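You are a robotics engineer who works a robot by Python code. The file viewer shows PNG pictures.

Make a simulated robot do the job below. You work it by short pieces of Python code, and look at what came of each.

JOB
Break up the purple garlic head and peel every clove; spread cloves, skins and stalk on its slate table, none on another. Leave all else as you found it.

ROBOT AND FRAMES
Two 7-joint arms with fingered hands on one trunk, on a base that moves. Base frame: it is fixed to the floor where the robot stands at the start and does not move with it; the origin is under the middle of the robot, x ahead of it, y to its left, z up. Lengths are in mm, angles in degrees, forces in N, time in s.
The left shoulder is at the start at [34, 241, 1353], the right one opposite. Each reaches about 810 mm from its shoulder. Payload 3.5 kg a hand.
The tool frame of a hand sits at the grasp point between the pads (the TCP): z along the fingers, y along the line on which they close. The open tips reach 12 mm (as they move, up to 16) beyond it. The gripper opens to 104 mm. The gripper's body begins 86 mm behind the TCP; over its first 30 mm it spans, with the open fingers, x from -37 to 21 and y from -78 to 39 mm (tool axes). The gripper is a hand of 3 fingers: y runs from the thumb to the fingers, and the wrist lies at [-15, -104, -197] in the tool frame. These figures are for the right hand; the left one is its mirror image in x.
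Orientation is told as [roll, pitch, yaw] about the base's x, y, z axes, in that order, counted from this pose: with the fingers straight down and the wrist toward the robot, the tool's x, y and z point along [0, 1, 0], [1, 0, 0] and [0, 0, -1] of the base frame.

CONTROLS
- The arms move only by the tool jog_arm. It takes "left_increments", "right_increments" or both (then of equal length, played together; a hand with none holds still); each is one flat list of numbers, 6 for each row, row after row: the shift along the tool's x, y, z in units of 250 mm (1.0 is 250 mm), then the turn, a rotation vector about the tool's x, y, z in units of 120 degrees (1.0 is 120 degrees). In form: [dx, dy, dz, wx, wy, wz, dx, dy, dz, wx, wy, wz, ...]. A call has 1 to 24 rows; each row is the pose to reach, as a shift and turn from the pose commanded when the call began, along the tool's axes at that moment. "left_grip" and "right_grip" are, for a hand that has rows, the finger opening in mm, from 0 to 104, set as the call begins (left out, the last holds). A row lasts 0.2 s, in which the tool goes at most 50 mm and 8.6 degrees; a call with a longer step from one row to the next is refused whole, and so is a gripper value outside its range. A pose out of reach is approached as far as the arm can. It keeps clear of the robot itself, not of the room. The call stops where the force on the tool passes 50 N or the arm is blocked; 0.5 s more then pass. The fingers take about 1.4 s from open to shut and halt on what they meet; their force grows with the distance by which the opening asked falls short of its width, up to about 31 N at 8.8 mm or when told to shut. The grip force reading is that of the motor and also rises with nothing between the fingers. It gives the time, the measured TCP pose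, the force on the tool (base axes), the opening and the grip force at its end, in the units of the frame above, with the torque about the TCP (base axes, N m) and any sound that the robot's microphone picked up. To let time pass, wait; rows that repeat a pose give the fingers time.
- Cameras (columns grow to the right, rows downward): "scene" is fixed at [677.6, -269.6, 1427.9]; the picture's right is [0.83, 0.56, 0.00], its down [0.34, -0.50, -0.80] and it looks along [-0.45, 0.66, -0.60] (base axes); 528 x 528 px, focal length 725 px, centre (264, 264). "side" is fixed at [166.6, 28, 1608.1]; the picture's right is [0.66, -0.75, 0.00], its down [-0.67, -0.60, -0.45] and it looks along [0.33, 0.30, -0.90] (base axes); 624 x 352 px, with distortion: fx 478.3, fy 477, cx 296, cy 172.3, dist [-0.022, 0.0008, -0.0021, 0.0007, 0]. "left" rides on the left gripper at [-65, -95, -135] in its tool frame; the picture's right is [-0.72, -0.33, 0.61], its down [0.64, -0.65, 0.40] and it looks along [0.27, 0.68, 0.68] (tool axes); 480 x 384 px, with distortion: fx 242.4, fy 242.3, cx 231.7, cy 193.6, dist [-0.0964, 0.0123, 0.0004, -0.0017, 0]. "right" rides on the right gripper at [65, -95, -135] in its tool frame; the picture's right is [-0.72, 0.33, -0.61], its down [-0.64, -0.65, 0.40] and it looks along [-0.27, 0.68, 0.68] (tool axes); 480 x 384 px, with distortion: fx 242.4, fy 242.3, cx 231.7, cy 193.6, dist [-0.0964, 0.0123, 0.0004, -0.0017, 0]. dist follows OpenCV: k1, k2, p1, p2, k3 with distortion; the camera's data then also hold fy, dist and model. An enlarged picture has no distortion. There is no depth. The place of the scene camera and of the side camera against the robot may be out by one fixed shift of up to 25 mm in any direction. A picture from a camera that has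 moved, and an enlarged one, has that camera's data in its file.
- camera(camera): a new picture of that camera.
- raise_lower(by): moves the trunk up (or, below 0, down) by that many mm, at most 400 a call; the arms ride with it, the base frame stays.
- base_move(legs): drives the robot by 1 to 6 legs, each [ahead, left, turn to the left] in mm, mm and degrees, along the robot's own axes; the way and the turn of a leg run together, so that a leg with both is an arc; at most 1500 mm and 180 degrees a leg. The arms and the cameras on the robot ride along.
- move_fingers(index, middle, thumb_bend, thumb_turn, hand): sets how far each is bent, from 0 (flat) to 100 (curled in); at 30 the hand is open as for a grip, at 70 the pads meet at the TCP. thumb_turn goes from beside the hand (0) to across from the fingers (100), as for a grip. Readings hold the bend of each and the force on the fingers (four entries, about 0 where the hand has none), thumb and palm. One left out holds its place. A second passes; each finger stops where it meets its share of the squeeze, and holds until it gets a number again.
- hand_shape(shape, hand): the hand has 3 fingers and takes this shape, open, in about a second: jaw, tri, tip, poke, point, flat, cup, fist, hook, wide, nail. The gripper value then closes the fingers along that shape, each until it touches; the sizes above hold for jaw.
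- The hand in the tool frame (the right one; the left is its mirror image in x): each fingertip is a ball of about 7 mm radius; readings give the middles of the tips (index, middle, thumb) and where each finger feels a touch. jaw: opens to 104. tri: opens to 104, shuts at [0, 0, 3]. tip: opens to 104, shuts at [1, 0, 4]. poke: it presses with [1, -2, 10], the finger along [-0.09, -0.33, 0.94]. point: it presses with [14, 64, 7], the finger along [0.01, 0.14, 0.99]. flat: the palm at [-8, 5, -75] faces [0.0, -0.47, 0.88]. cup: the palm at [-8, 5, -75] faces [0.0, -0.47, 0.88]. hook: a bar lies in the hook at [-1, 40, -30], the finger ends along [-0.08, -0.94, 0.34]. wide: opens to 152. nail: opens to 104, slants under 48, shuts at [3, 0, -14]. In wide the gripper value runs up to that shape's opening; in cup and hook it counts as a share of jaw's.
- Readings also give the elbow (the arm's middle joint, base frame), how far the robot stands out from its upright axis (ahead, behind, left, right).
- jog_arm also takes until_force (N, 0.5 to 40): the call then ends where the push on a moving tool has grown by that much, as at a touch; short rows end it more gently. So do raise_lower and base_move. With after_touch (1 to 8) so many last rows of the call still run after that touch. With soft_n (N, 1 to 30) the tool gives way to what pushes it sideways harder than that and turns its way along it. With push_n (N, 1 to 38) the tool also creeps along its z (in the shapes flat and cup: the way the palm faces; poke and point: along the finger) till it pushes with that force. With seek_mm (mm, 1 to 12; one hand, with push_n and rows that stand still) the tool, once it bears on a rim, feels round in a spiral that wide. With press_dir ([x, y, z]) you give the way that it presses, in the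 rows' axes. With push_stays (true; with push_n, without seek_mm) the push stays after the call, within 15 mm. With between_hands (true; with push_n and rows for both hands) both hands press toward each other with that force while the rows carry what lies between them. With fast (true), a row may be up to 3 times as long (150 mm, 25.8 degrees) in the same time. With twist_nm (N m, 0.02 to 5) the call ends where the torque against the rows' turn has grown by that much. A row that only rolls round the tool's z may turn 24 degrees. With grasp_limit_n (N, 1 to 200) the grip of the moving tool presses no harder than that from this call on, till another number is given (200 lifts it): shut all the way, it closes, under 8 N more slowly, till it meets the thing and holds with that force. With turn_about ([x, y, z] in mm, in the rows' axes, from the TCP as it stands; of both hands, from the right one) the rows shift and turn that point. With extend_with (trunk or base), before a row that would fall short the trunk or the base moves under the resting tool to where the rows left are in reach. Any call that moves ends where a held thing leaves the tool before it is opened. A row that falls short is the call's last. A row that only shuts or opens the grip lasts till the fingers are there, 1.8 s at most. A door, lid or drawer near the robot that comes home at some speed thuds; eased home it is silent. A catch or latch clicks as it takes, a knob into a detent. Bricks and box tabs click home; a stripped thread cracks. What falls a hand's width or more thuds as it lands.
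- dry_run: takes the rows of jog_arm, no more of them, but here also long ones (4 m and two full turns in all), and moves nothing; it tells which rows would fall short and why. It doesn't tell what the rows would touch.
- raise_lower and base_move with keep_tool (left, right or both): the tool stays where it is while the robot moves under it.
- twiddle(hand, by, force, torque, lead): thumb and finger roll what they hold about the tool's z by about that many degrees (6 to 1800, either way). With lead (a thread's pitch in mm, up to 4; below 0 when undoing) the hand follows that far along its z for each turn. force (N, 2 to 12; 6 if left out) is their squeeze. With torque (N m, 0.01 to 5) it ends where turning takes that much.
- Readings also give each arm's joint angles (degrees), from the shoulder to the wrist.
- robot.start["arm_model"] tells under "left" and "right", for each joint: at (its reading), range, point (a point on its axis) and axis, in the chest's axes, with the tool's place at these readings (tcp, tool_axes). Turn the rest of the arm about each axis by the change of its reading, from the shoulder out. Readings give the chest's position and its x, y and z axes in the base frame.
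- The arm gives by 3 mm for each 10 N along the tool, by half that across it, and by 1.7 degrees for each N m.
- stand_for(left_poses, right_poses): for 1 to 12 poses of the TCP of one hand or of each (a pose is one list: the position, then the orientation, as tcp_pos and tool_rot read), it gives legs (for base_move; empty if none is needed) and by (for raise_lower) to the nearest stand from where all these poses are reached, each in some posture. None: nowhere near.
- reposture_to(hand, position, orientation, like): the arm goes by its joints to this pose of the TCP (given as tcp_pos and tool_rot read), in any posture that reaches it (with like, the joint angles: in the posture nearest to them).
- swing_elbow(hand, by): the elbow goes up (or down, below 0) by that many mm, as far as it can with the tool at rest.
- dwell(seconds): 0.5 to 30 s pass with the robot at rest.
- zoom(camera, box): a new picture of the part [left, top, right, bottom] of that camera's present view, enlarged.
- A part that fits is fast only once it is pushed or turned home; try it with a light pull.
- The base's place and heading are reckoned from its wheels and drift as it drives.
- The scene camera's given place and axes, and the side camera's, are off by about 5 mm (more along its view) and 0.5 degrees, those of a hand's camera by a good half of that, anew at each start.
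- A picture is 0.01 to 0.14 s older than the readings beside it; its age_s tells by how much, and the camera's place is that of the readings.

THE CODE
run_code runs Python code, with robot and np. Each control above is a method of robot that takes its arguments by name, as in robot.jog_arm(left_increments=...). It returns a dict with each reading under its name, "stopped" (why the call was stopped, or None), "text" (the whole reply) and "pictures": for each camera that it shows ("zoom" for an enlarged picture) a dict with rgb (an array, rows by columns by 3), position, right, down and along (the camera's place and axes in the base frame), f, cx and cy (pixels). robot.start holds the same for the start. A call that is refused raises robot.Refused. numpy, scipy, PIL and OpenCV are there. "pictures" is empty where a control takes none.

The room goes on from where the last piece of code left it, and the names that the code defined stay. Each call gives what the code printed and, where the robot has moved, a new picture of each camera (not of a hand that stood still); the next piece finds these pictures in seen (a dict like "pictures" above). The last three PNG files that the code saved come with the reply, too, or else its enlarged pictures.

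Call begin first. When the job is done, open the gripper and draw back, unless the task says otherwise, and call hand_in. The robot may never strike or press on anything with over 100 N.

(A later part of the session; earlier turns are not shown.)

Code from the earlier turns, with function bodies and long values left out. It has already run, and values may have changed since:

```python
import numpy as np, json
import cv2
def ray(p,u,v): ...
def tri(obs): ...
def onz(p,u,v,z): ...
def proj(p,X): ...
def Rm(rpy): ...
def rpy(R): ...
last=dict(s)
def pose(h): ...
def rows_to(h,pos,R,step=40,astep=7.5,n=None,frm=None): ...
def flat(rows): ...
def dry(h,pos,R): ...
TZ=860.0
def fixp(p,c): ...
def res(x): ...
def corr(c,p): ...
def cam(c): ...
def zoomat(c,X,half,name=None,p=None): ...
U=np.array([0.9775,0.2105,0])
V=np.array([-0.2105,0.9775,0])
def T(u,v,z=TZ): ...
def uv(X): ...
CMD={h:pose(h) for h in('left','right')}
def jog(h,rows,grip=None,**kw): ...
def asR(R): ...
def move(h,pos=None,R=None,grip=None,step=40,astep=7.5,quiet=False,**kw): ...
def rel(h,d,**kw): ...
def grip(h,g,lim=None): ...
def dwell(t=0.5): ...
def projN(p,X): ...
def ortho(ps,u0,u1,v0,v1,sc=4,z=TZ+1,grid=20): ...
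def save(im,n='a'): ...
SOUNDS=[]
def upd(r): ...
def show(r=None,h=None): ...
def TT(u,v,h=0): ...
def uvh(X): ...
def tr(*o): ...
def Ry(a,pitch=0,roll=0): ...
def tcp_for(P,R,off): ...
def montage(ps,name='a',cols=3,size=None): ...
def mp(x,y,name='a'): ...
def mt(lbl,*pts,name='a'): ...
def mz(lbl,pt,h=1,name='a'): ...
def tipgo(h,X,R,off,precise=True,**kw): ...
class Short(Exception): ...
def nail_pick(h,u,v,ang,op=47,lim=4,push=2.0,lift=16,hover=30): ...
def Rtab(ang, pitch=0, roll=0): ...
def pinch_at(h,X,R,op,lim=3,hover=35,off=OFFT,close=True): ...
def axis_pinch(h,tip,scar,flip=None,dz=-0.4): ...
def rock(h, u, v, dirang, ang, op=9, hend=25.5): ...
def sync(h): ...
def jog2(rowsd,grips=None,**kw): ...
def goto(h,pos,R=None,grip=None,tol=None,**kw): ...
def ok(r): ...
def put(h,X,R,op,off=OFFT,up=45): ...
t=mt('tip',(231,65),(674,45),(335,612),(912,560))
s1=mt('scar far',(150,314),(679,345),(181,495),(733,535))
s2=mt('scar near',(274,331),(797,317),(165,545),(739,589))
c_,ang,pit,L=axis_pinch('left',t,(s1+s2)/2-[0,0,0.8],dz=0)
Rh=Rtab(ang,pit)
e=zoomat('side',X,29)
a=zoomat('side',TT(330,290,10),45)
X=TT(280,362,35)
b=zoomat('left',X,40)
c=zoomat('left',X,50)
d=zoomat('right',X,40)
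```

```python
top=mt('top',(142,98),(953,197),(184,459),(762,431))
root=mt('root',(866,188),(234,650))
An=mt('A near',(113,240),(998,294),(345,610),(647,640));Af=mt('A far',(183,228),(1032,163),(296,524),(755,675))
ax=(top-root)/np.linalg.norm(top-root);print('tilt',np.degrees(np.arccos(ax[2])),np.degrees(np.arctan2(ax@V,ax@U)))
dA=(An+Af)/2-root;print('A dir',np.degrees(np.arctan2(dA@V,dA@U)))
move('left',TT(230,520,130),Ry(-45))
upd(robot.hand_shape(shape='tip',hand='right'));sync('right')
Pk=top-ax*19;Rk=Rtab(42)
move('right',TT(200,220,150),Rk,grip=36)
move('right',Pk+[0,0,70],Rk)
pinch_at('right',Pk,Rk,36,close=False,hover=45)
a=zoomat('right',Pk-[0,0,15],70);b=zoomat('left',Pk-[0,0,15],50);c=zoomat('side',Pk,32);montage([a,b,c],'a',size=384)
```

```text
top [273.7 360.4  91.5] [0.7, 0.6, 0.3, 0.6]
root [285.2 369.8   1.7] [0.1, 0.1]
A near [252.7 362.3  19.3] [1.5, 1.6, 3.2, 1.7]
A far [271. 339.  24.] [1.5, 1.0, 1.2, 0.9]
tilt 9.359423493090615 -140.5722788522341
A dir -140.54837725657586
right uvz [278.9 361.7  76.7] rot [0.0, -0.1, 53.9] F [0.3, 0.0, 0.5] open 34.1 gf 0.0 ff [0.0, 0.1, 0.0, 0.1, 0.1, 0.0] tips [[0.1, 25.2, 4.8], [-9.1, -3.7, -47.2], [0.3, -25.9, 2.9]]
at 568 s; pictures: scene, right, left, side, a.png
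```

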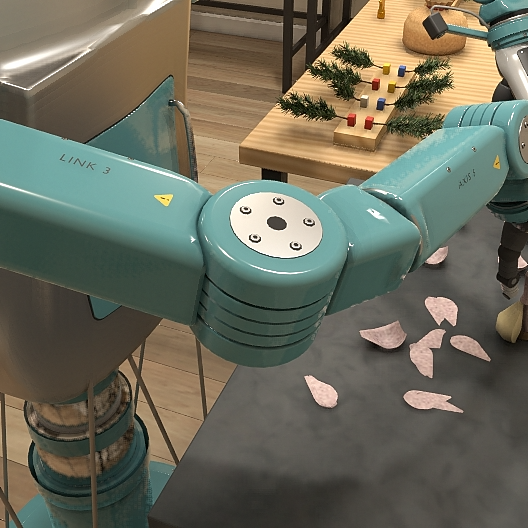

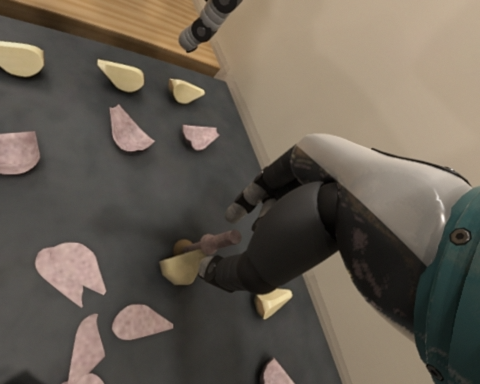

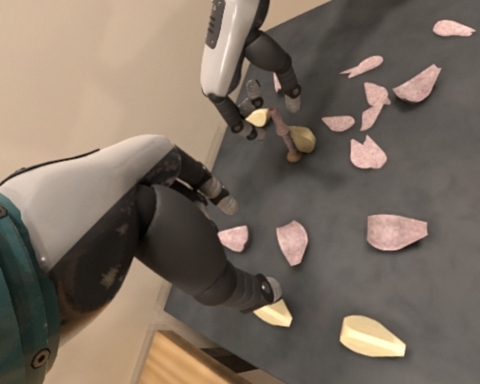

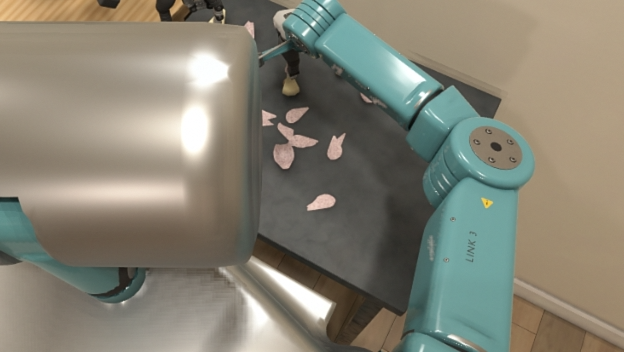

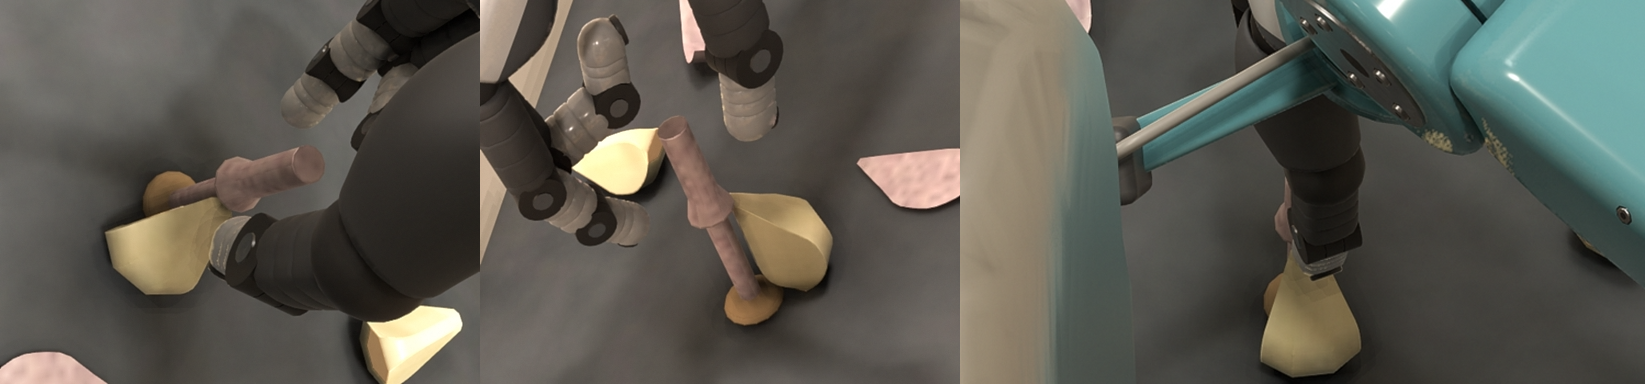

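```python
print(uvh(last['right_elbow']))
grip('right',0,5);dwell(0.7);show(h='right')
grip('right',0,15);dwell(0.5);show(h='right')
ok(rel('right',[0,0,10],step=3))
Rt=Rtab(42,-22)
tp=CMD['right'][0]+U*35+V*15
print(dry('right',tp,Rt)[:50])
ok(move('right',tp,Rt,step=8,astep=3));show(h='right')
X=tp-[0,0,45];a=zoomat('right',X,70);b=zoomat('left',X,50);montage([a,b],'a',size=384)
```

```text
[ 99.57  22.54 285.3 ]
right uvz [279.  361.7  77.2] rot [0.0, -0.1, 53.9] F [0.4, -0.3, 0.8] open 0.9 gf 5.1 ff [6.4, 0.1, 0.0, 0.0, 6.0, 0.0] tips [[0.7, 5.8, 5.6], [-8.7, -3.0, -55.7], [0.1, -15.1, 3.8]]
right uvz [279.  361.6  76.7] rot [0.0, -0.1, 53.9] F [-0.5, 0.0, -0.7] open 2.6 gf 14.6 ff [14.7, 0.0, 0.0, 0.1, 14.7, 0.0] tips [[0.7, 5.8, 5.6], [-9.1, -3.0, -57.8], [-0.5, -12.7, 2.8]]
every row is in reach
right fingertips at the last
right uvz [311.3 378.1  85.2] rot [0.0, -21.8, 54.1] F [0.3, -0.5, -1.0] open 2.4 gf 14.8 ff [14.6, 0.0, 0.1, 0.0, 14.6, 0.0] tips [[0.7, 5.8, 5.6], [-8.7, -2.2, -57.9], [-0.5, -12.7, 2.8]]
at 575 s; pictures: scene, right, side, a.png
```

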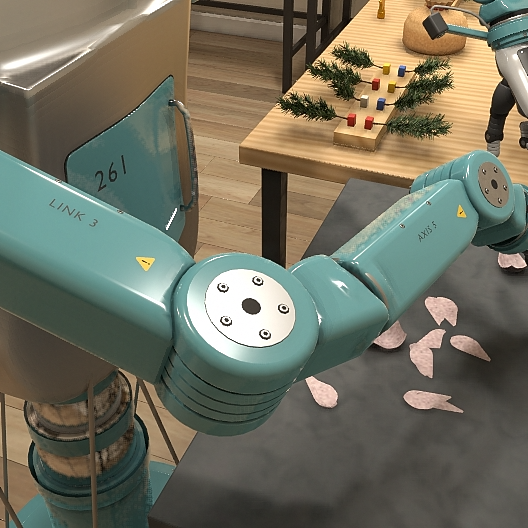

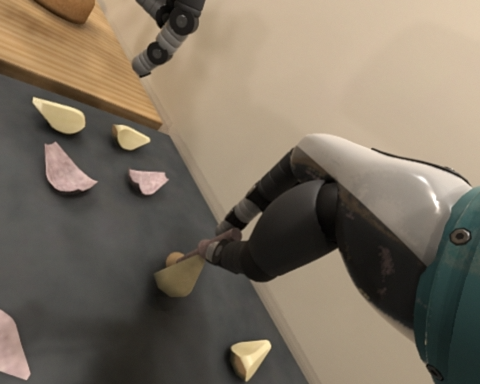

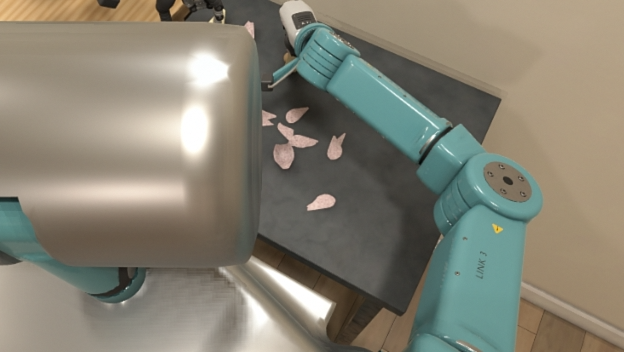

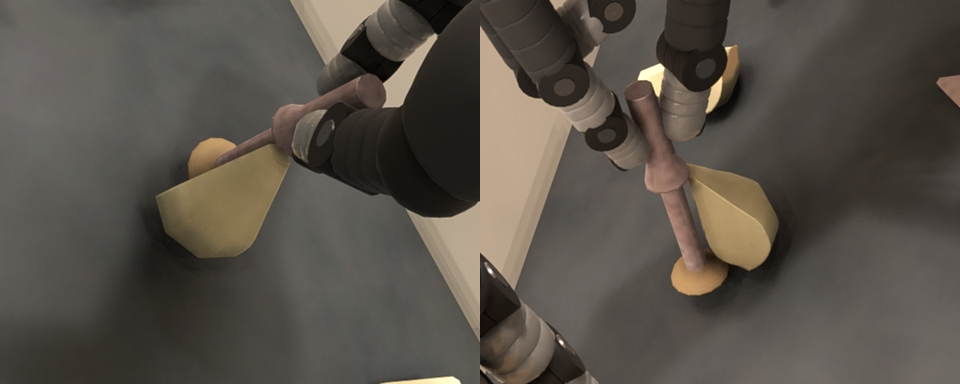

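```python
r=rel('right',[0,0,-30],step=2,until_force=2);show(h='right')
n=len(SOUNDS)
for i in range(14):
    r=rel('right',[0,0,-1.0],step=1.2);print(uvh(pose('right')[0]).round(1),last['right_wrist_force'],last['right_opening'],last['right_finger forces'])
    if len(SOUNDS)>n or r['stopped'] or np.linalg.norm(last['right_wrist_force'])>16: break
X=CMD['right'][0]-[0,0,40];a=zoomat('right',X,70);b=zoomat('left',X,50);montage([a,b],'a',size=384)
```

```text
STOP right stopped in row 7 (right hand): the force on the tool changed by as much as was asked; the commanded pose now l
right uvz [311.3 376.7  79.4] rot [-0.1, -21.7, 54.1] F [-0.5, -0.7, 0.4] open 2.3 gf 14.3 ff [15.3, 0.0, 0.0, 0.1, 14.8, 0.0] tips [[0.7, 5.8, 5.6], [-8.7, -2.2, -57.9], [1.3, -13.4, 2.8]]
[312.  378.8  76.9] [-0.3, -0.1, 2.0] 2.3 [15.4, 0.1, 0.0, 0.0, 14.9, 0.0]
[311.9 375.4  77.3] [0.4, -0.5, 2.5] 2.3 [15.5, 0.1, 0.0, 0.0, 14.9, 0.1]
[310.5 377.6  76.9] [-0.1, -0.3, 3.3] 2.3 [16.0, 0.0, 0.0, 0.1, 14.7, 0.1]
   ** 578.7 heard: pop
[311.5 378.   76.1] [-0.1, 0.0, 3.6] 2.3 [16.1, 0.0, 0.0, 0.1, 15.0, 0.1]
at 579 s; pictures: scene, right, side, a.png
```

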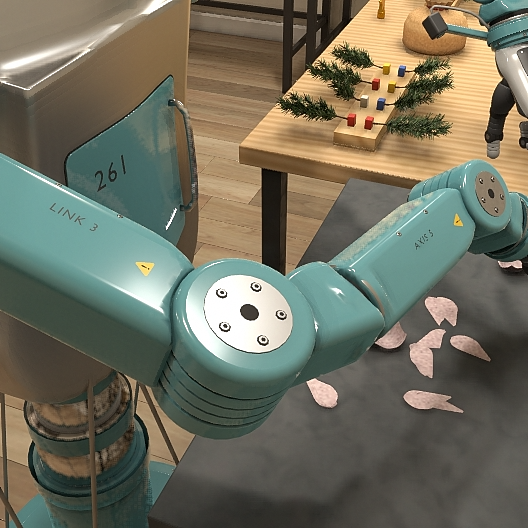

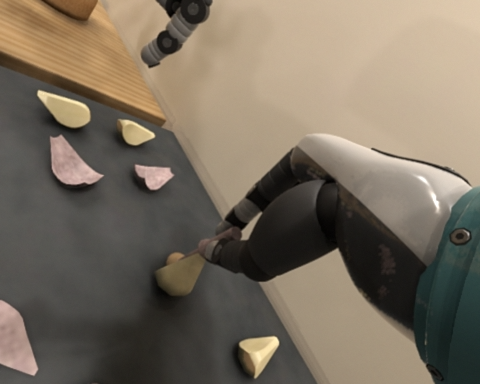

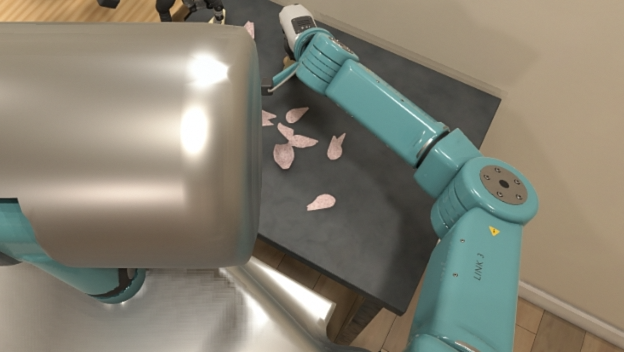

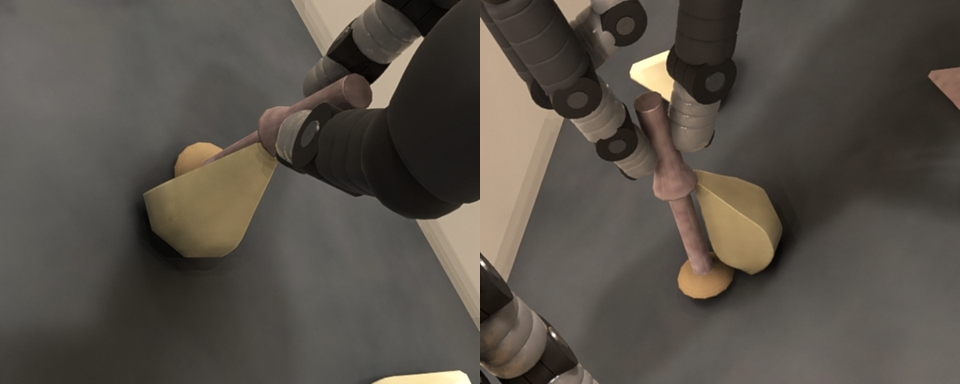

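```python
dd=np.cos(np.radians(42))*U+np.sin(np.radians(42))*V
ok(rel('right',dd*6+[0,0,4],step=2))
ok(rel('right',dd*24+[0,0,4],step=5));dwell(0.7);show(h='right')
X=TT(315,385,30);a=zoomat('right',X,80);b=zoomat('left',X,55);montage([a,b],'a',size=384)
```

```text
right uvz [333.9 397.8  83. ] rot [-0.2, -21.7, 54.1] F [0.6, -0.4, 0.1] open 2.3 gf 14.5 ff [15.0, 0.1, 0.1, 0.1, 15.0, 0.1] tips [[0.7, 5.8, 5.6], [-8.7, -2.2, -57.9], [0.5, -12.3, 3.4]]
at 582 s; pictures: scene, right, side, a.png
```

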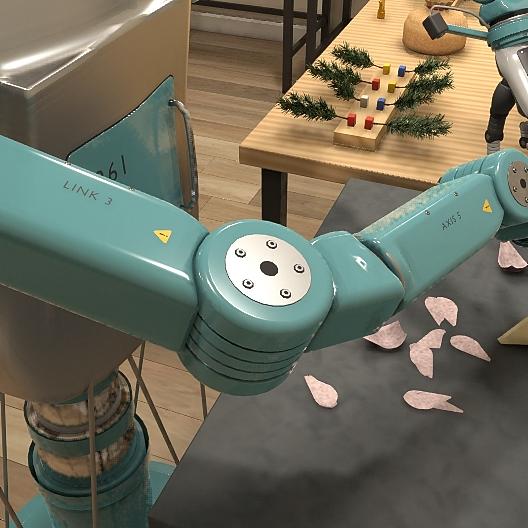

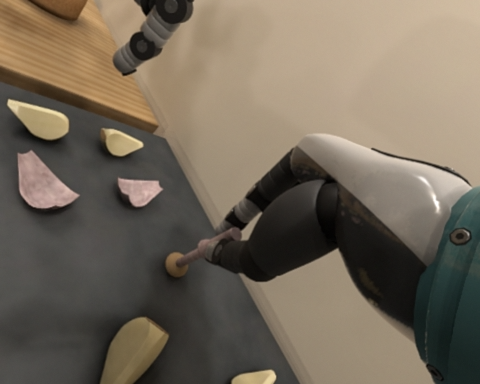

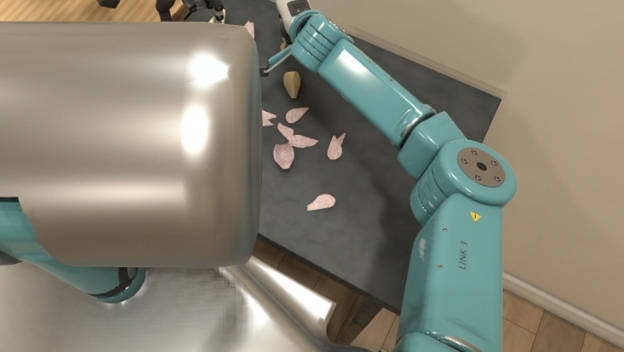

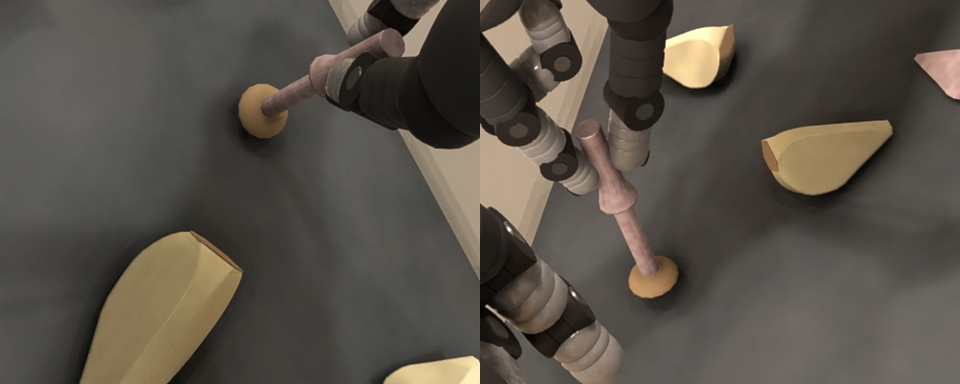

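```python
top=mt('top',(390,44),(589,130));root=mt('root',(263,111),(653,277))
p,R=pose('right');print('in tool',R.T@(top-p),R.T@(root-p))
ok(rel('right',[0,0,45],step=10))
Rn=Rtab(10)
ok(move('right',TT(320,70,125),Rn,step=20,astep=4));show(h='right')
p,R=pose('right')
a=zoomat('right',p-[0,0,30],80);b=zoomat('side',p-[0,0,30],45);c=zoomat('left',p-[0,0,30],35);montage([a,b,c],'a',size=384)
```

```text
top [327.8 394.4  94.1] [0.7, 0.7]
root [351.5 413.   11.4] [0.5, 0.5]
in tool [  1.52  -2.2  -12.82] [-0.16 -4.83 75.1 ]
right uvz [323.   70.8 123.3] rot [0.4, 0.0, 22.5] F [-0.5, -0.4, 0.0] open 2.3 gf 15.4 ff [14.8, 0.0, 0.0, 0.0, 14.9, 0.1] tips [[0.7, 5.8, 5.6], [-8.7, -2.2, -57.9], [1.2, -13.2, 2.4]]
at 587 s; pictures: scene, right, side, a.png
```

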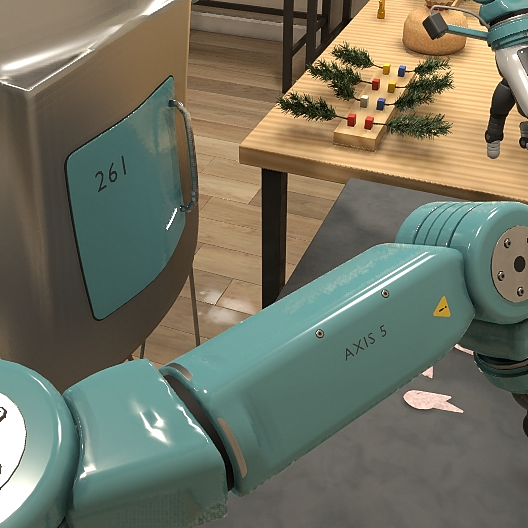

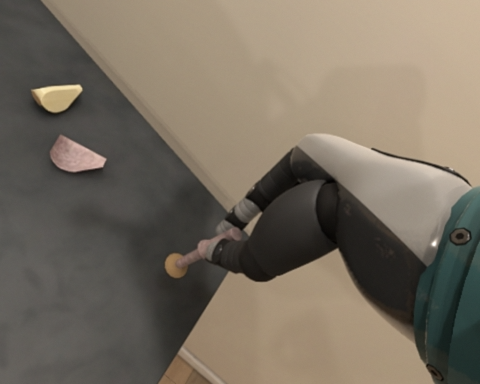

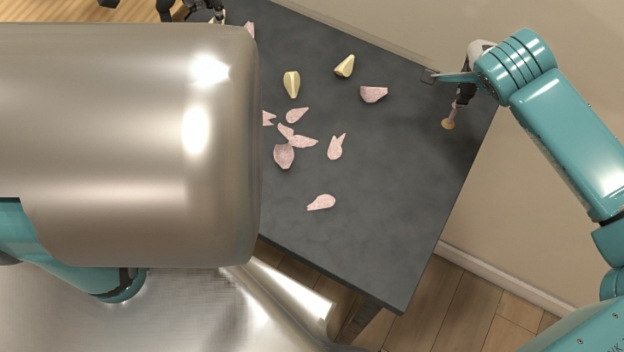

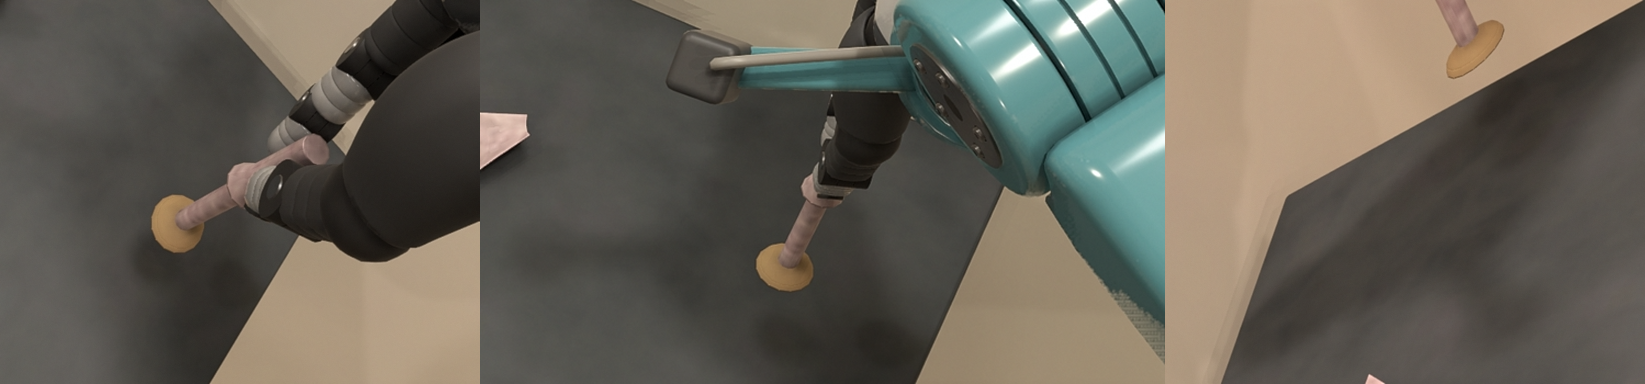

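```python
Rr=Rtab(0,0,-35)
ok(move('right',TT(320,120,90),Rr,step=15,astep=4))
grip('right',0,4);dwell(0.5)
ok(move('right',TT(320,120,72),Rr,step=4));show(h='right')
ok(move('right',TT(320,138,40),Rtab(0,0,-25),step=4));show(h='right')
ok(move('right',TT(320,142,14.5),Rtab(0),step=3,astep=3));show(h='right')
X=TT(320,110,10);a=zoomat('right',X,80)
grip('right',30);dwell(0.7)
rel('right',[0,0,60],step=10);dwell(1.5)
b=zoomat('right',X,70);c=zoomat('side',X,40);montage([a,b,c],'a',size=384)
```

```text
right uvz [321.1 118.8  69.8] rot [-34.7, -0.3, 12.2] F [0.2, 0.0, 0.0] open 2.1 gf 4.0 ff [4.7, 0.1, 0.0, 0.1, 4.7, 0.0] tips [[1.0, 6.6, 5.0], [-9.7, -2.5, -54.6], [-0.3, -15.2, 2.9]]
right uvz [321.5 137.6  38.4] rot [-24.8, 0.0, 12.3] F [-0.2, -0.2, -0.1] open 2.1 gf 3.7 ff [4.7, 0.1, 0.1, 0.1, 4.7, 0.1] tips [[1.1, 5.4, 5.1], [-9.7, -2.5, -54.6], [-0.3, -15.2, 2.9]]
right uvz [321.  143.2  13.3] rot [0.1, -0.1, 12.2] F [0.3, -0.5, 1.0] open 4.3 gf 0.0 ff [0.1, 0.0, 0.1, 0.2, 0.1, 0.0] tips [[1.2, 2.1, 2.0], [-8.7, -2.5, -52.7], [1.0, -11.0, 1.5]]
at 602 s; pictures: scene, right, side, a.png
```

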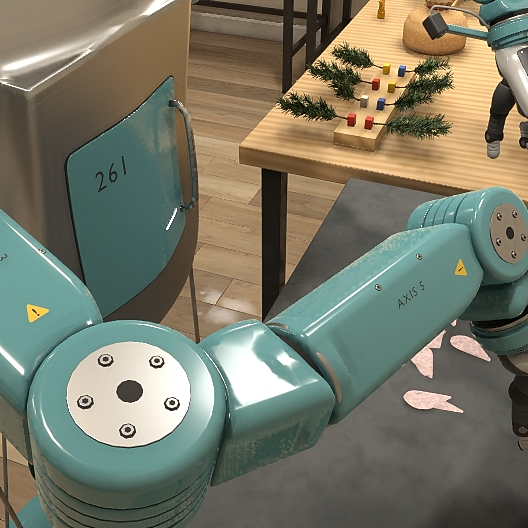

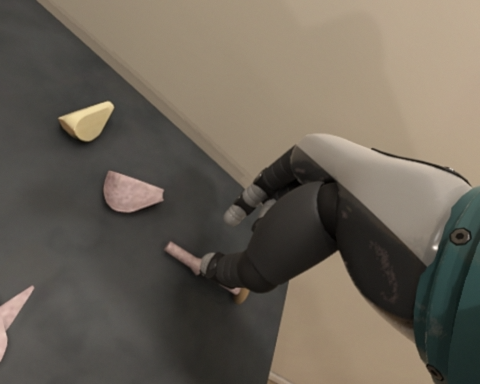

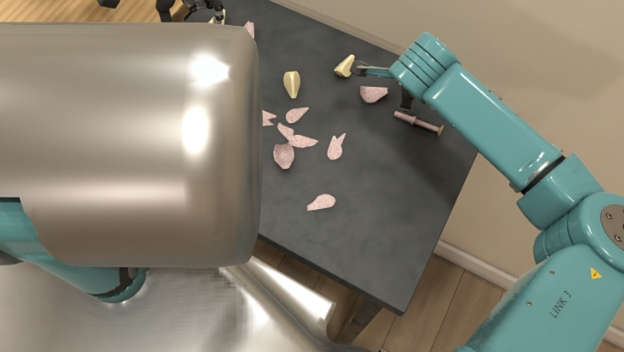

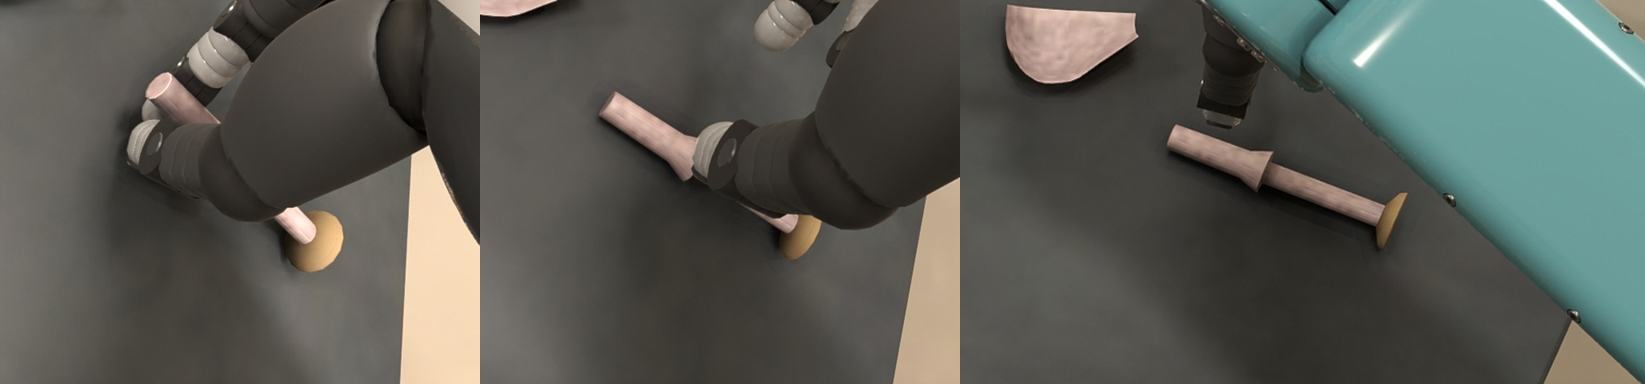

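```python
rel('right',[0,0,50])
upd(robot.hand_shape(shape='poke',hand='right'));show(h='right')
def topview(h,u,v,H=130,pitch=15,ang=0,half=40):
    R=Rtab(ang,pitch);cm=R@np.array([65 if h=='right' else -65,-95,-135.])
    p=TT(u,v,H)-cm*[1,1,0]
    ok(move(h,p,R));return zoomat(h,TT(u,v,1),half)
a=topview('right',96,198,half=34)
b=topview('right',190,290,half=70)
p_=cam('right');c=zoomat('right',TT(208,228),34,p=p_);d=zoomat('right',TT(187,295),36,p=p_);e=zoomat('right',TT(190,378),36,p=p_)
save(ortho([b,c,d,e,a],60,280,170,420,sc=5,z=TZ+1.5,grid=10))
```

```text
right uvz [318.7 142.7 122.9] rot [0.0, -0.1, 12.2] F [-0.2, 0.1, -0.4] open 0.1 gf 0.2 ff [0.1, 0.1, 0.1, 0.1, 0.0, 0.1] tips [[1.8, 5.7, 4.9], [-9.3, -2.9, -42.6], [11.5, 0.7, -36.3]]
at 608 s; pictures: scene, right, side, a.png
```

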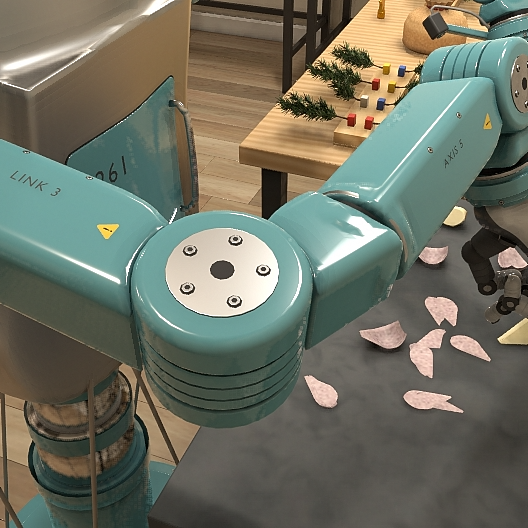

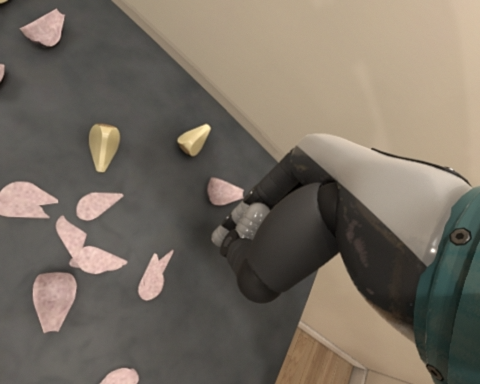

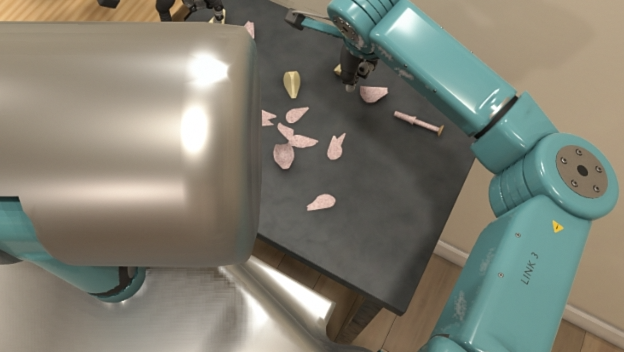

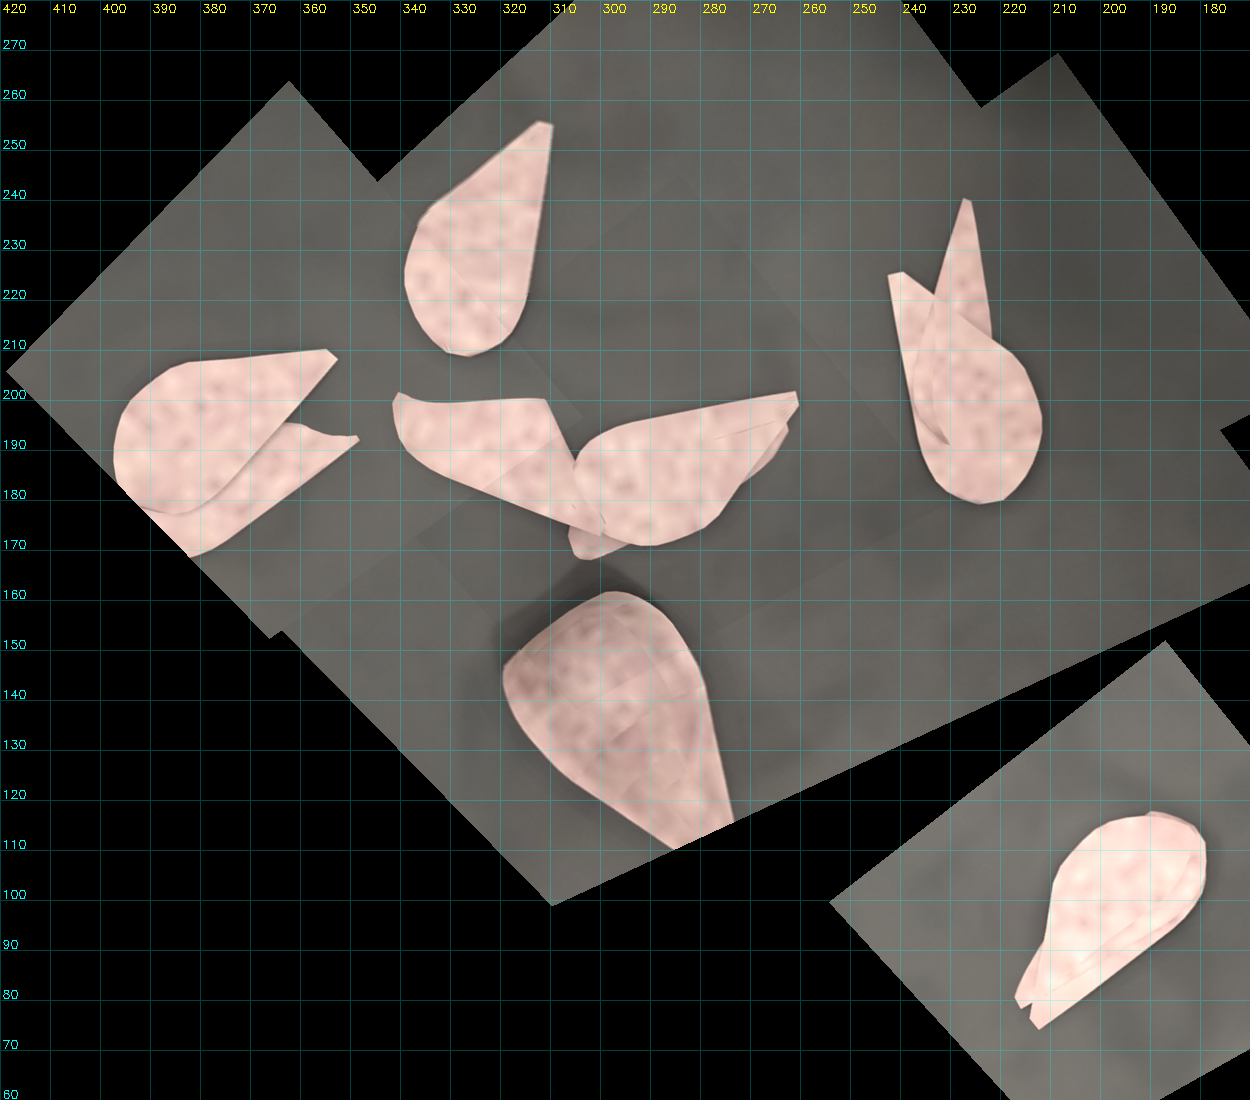

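```python
ok(move('right',TT(170,150,60),Rtab(10,-40)))
p_=cam('right');print(uvh(p_['position']))
a=zoomat('right',TT(208,228),32,p=p_);b=zoomat('right',TT(187,300),36,p=p_);c=zoomat('right',TT(190,378),32,p=p_);d=zoomat('right',TT(96,198),45,p=p_)
e=zoomat('scene',TT(200,270),50);f=zoomat('scene',TT(190,350),44)
montage([a,b,c,d,e,f],'a',size=420)
```

```text
[  0.75 186.02 102.78]
at 610 s; pictures: scene, right, side, a.png
```

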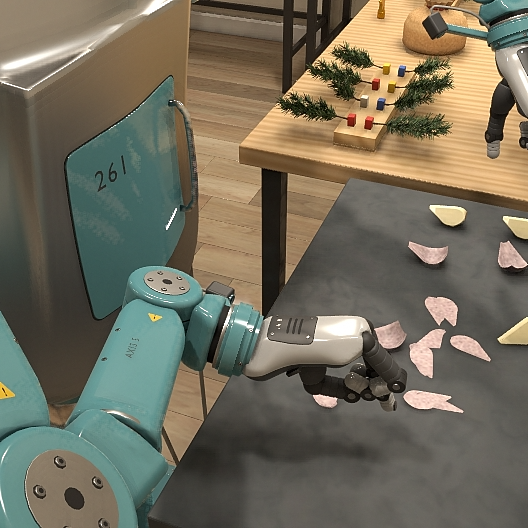

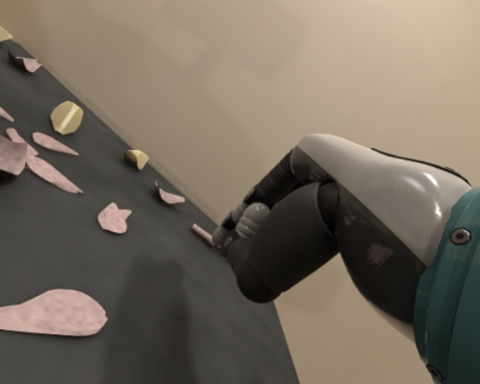

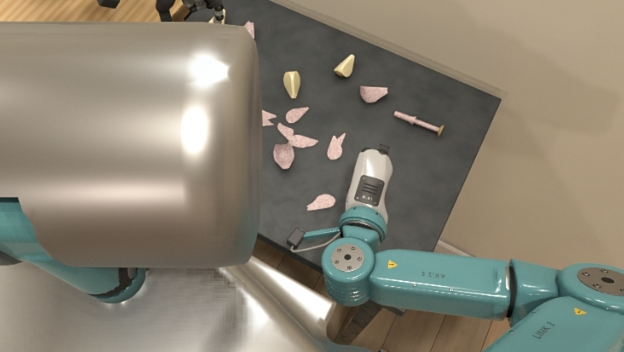

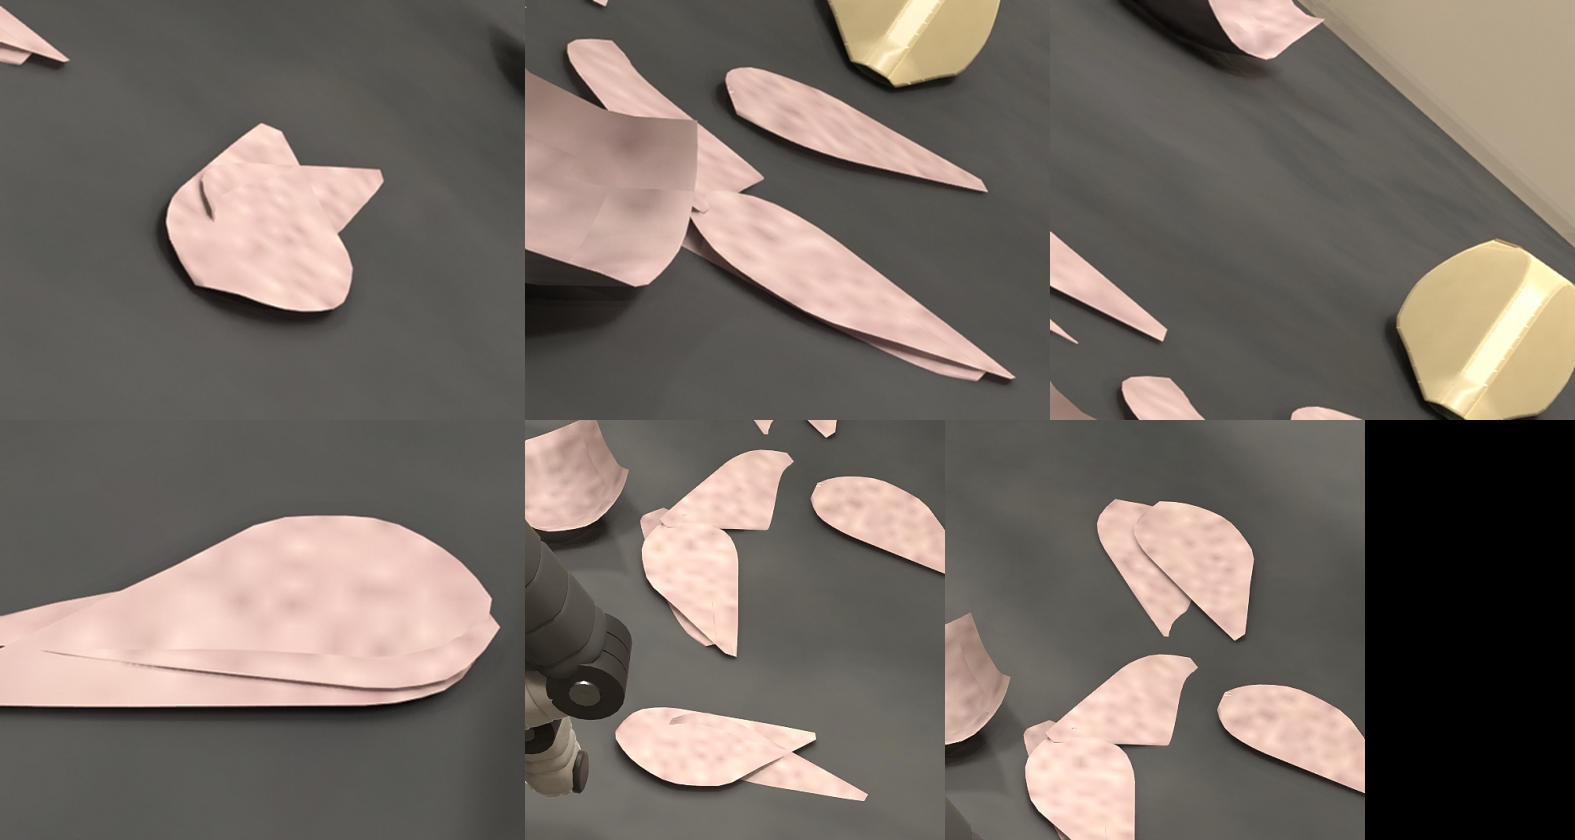

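```python
OFFP=np.array([1.5,4.5,4.9])
def drag(h,path,ang=10,F=2.0,step=6,hover=45,look=False):
    R=Rtab(ang);off=OFFP*([1,1,1] if h=='right' else [-1,1,1])
    P0=tcp_for(TT(*path[0],7.5),R,off)
    cur=CMD[h][0]
    if cur[2]<TZ+hover: ok(rel(h,[0,0,TZ+hover-cur[2]],step=15))
    ok(move(h,[P0[0],P0[1],max(TZ+hover,min(cur[2],TZ+70))],R))
    ok(move(h,P0+[0,0,7],R,step=12))
    keep=CMD[h]
    r=move(h,P0-[0,0,5],R,step=1,until_force=1.2,quiet=True)
    h0=pose(h)[0][2]-TZ
    rows=[];p=np.zeros(3)
    for a_,b_ in zip(path[:-1],path[1:]):
        d=TT(*b_)-TT(*a_);n=int(np.ceil(np.linalg.norm(d)/step))
        for i in range(n): p=p+d/n;rows.append(np.r_[R.T@p/250,0,0,0])
    rows=[np.zeros(6)]+rows
    assert len(rows)<=24,len(rows)
    r=jog(h,rows,push_n=F)
    print('touch h',round(h0,1),'end',uvh(pose(h)[0]+R@off).round(1),last[h+'_wrist_force'],last[h+'_finger forces'],r['stopped'])
    z=zoomat(h,pose(h)[0],60) if look else None
    rel(h,[0,0,8],step=2,quiet=True);rel(h,[0,0,35],step=15)
    return z
ok(move('right',TT(190,230,90),Rtab(10)))
z=drag('right',[(228,325),(268,268)],look=True)
e=zoomat('scene',TT(225,290),75);save(np.hstack([cv2.resize(z['rgb'],(660,528)),e['rgb']]))
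```

```text
touch h 12.7 end [270.1 266.9   5.4] [-0.7, 0.1, 3.4] [4.0, 0.1, 0.0, 0.1, 0.0, 0.0] None
at 622 s; pictures: scene, right, side, a.png
```

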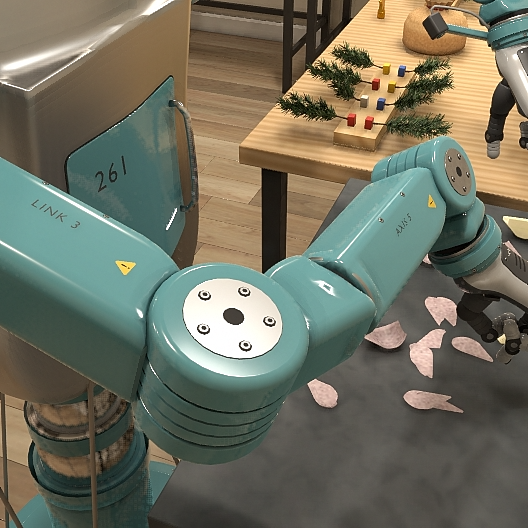

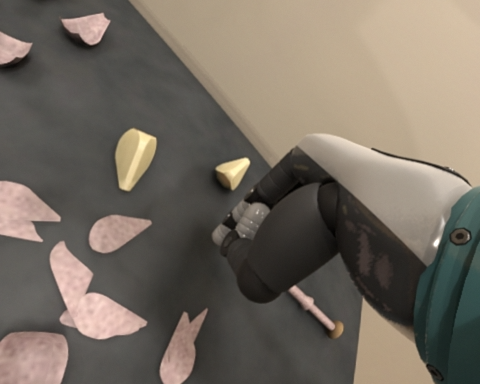

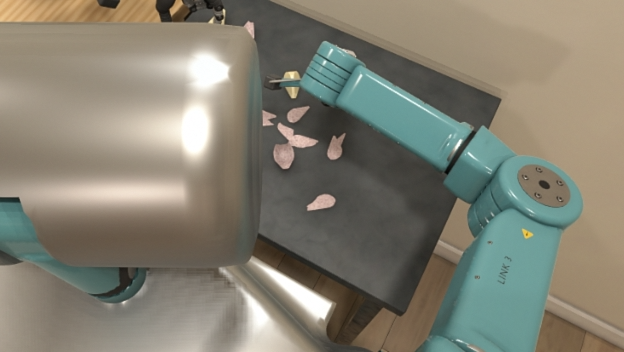

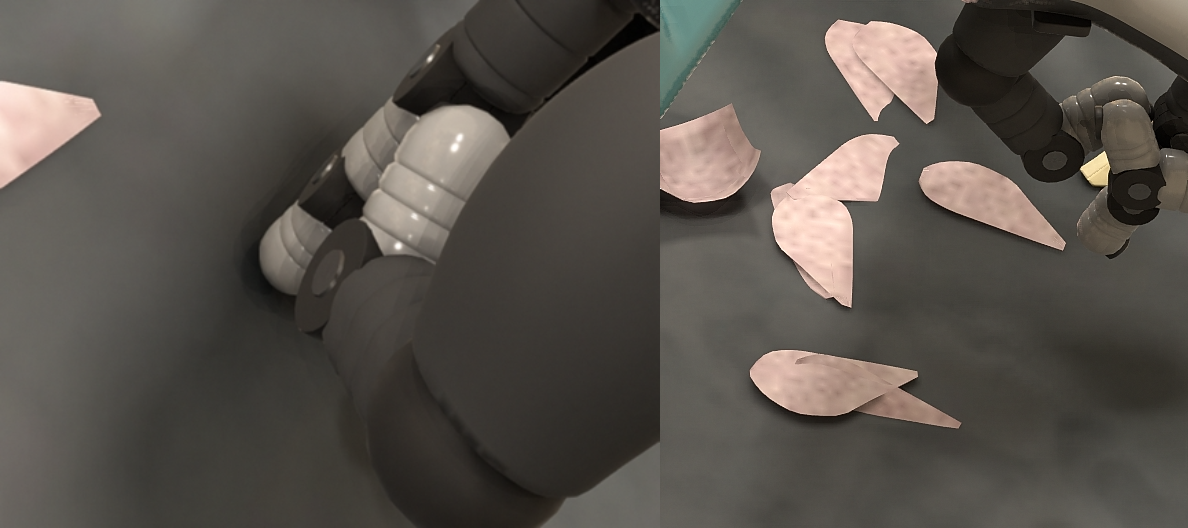

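```python
rel('right',[0,0,40])
upd(robot.hand_shape(shape='point',hand='right'));show(h='right')
OFFI=np.array([13.5,63.7,-0.5])
def drag(h,path,ang=10,pitch=-12,F=1.5,step=5,hover=50,look=False):
    R=Rtab(ang,pitch);off=OFFI*([1,1,1] if h=='right' else [-1,1,1])
    P0=tcp_for(TT(*path[0],7.5),R,off)
    cur=CMD[h][0]
    if cur[2]<TZ+hover: ok(rel(h,[0,0,TZ+hover-cur[2]],step=15))
    ok(move(h,[P0[0],P0[1],max(TZ+hover,min(cur[2],TZ+70))],R))
    ok(move(h,P0+[0,0,7],R,step=12))
    r=move(h,P0-[0,0,5],R,step=1,until_force=1.2,quiet=True)
    h0=(pose(h)[0]+R@off)[2]-TZ
    rows=[];p=np.zeros(3)
    for a_,b_ in zip(path[:-1],path[1:]):
        d=TT(*b_)-TT(*a_);n=int(np.ceil(np.linalg.norm(d)/step))
        for i in range(n): p=p+d/n;rows.append(np.r_[R.T@p/250,0,0,0])
    rows=[np.zeros(6)]+rows
    assert len(rows)<=24,len(rows)
    r=jog(h,rows,push_n=F,press_dir=[float(x) for x in R.T@[0,0,-1.]])
    print('touch h',round(h0,1),'end',uvh(pose(h)[0]+R@off).round(1),last[h+'_wrist_force'],last[h+'_finger forces'],r['stopped'])
    z=zoomat('scene',pose(h)[0]+R@off,50) if look else None
    rel(h,[0,0,8],step=2,quiet=True);rel(h,[0,0,40],step=15)
    return z
z=drag('right',[(230,322),(262,272)],look=True)
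move('right',CMD['right'][0]+[0,0,50]-V*40)
e=zoomat('scene',TT(225,290),75);save(np.hstack([z['rgb'],e['rgb']]))
```

```text
right uvz [263.3 265.4  91.3] rot [0.1, -0.2, 22.4] F [-0.3, 0.8, 0.3] open 0.1 gf 0.1 ff [0.1, 0.1, 0.1, 0.0, 0.0, 0.1] tips [[13.9, 65.8, -0.9], [-9.9, -7.8, -51.6], [17.6, 32.8, -27.4]]
touch h 7.9 end [261.1 270.7   6.7] [-0.7, -0.2, 1.4] [1.2, 0.0, 0.1, 0.1, 0.1, 0.0] None
at 635 s; pictures: scene, right, side, a.png
```

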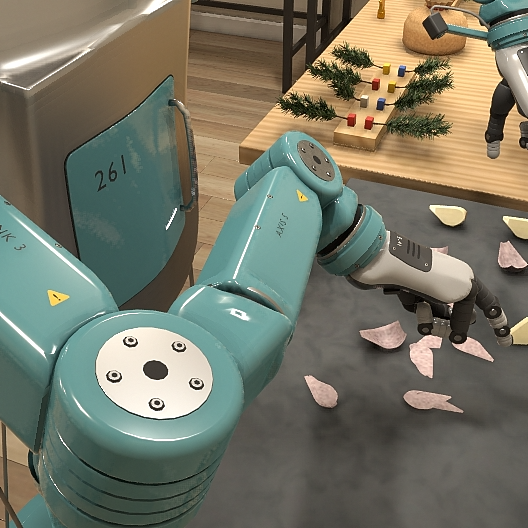

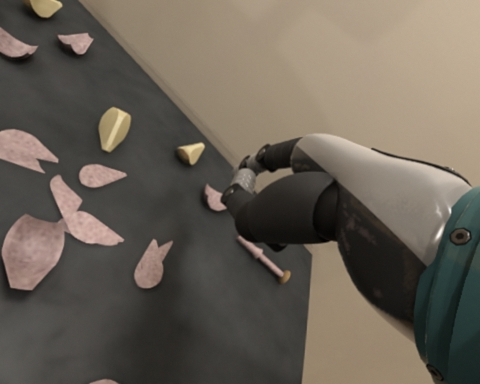

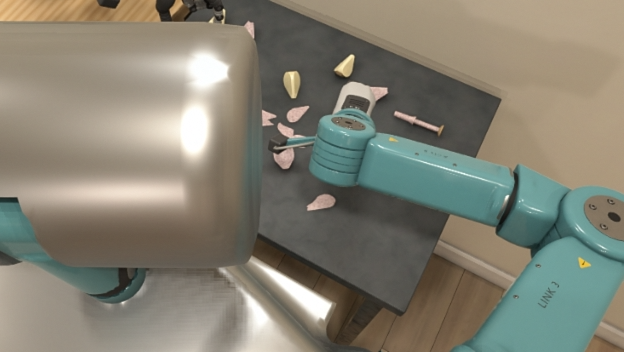

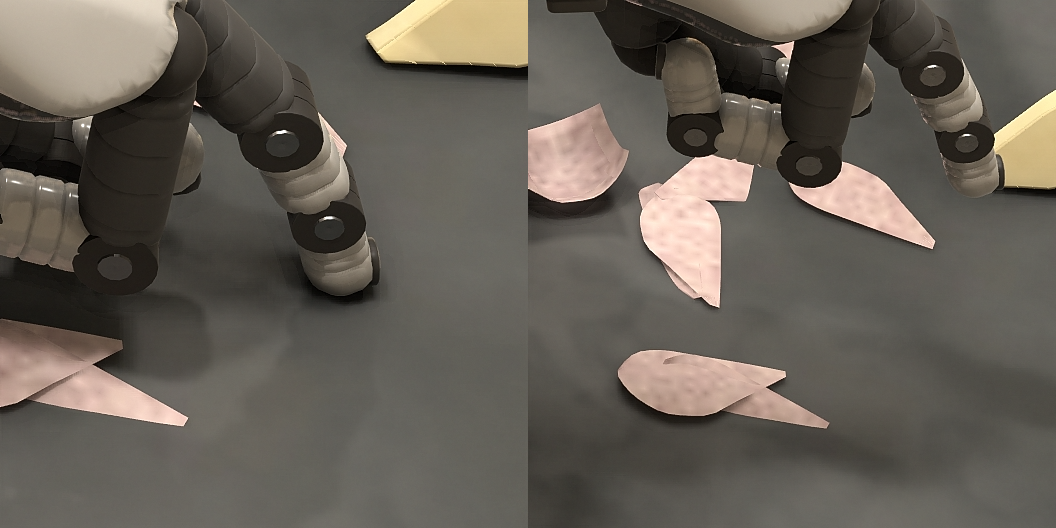

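```python
ok(move('right',TT(220,280,110),Rtab(20)))
upd(robot.hand_shape(shape='nail',hand='right'))
grip('right',36,5);dwell();show(h='right')
a=topview('right',225,320,half=34,ang=30)
save(ortho(a,190,270,280,360,sc=7,z=TZ+1.5,grid=10))
```

```text
right uvz [218.5 281.2 108.1] rot [0.1, 0.1, 32.1] F [-0.2, -0.2, 0.9] open 36.0 gf 0.0 ff [0.1, 0.0, 0.0, 0.0, 0.0, 0.1] tips [[2.3, 25.5, -14.7], [-8.5, -4.3, -47.2], [2.0, -26.1, -14.4]]
at 641 s; pictures: scene, right, side, a.png
```

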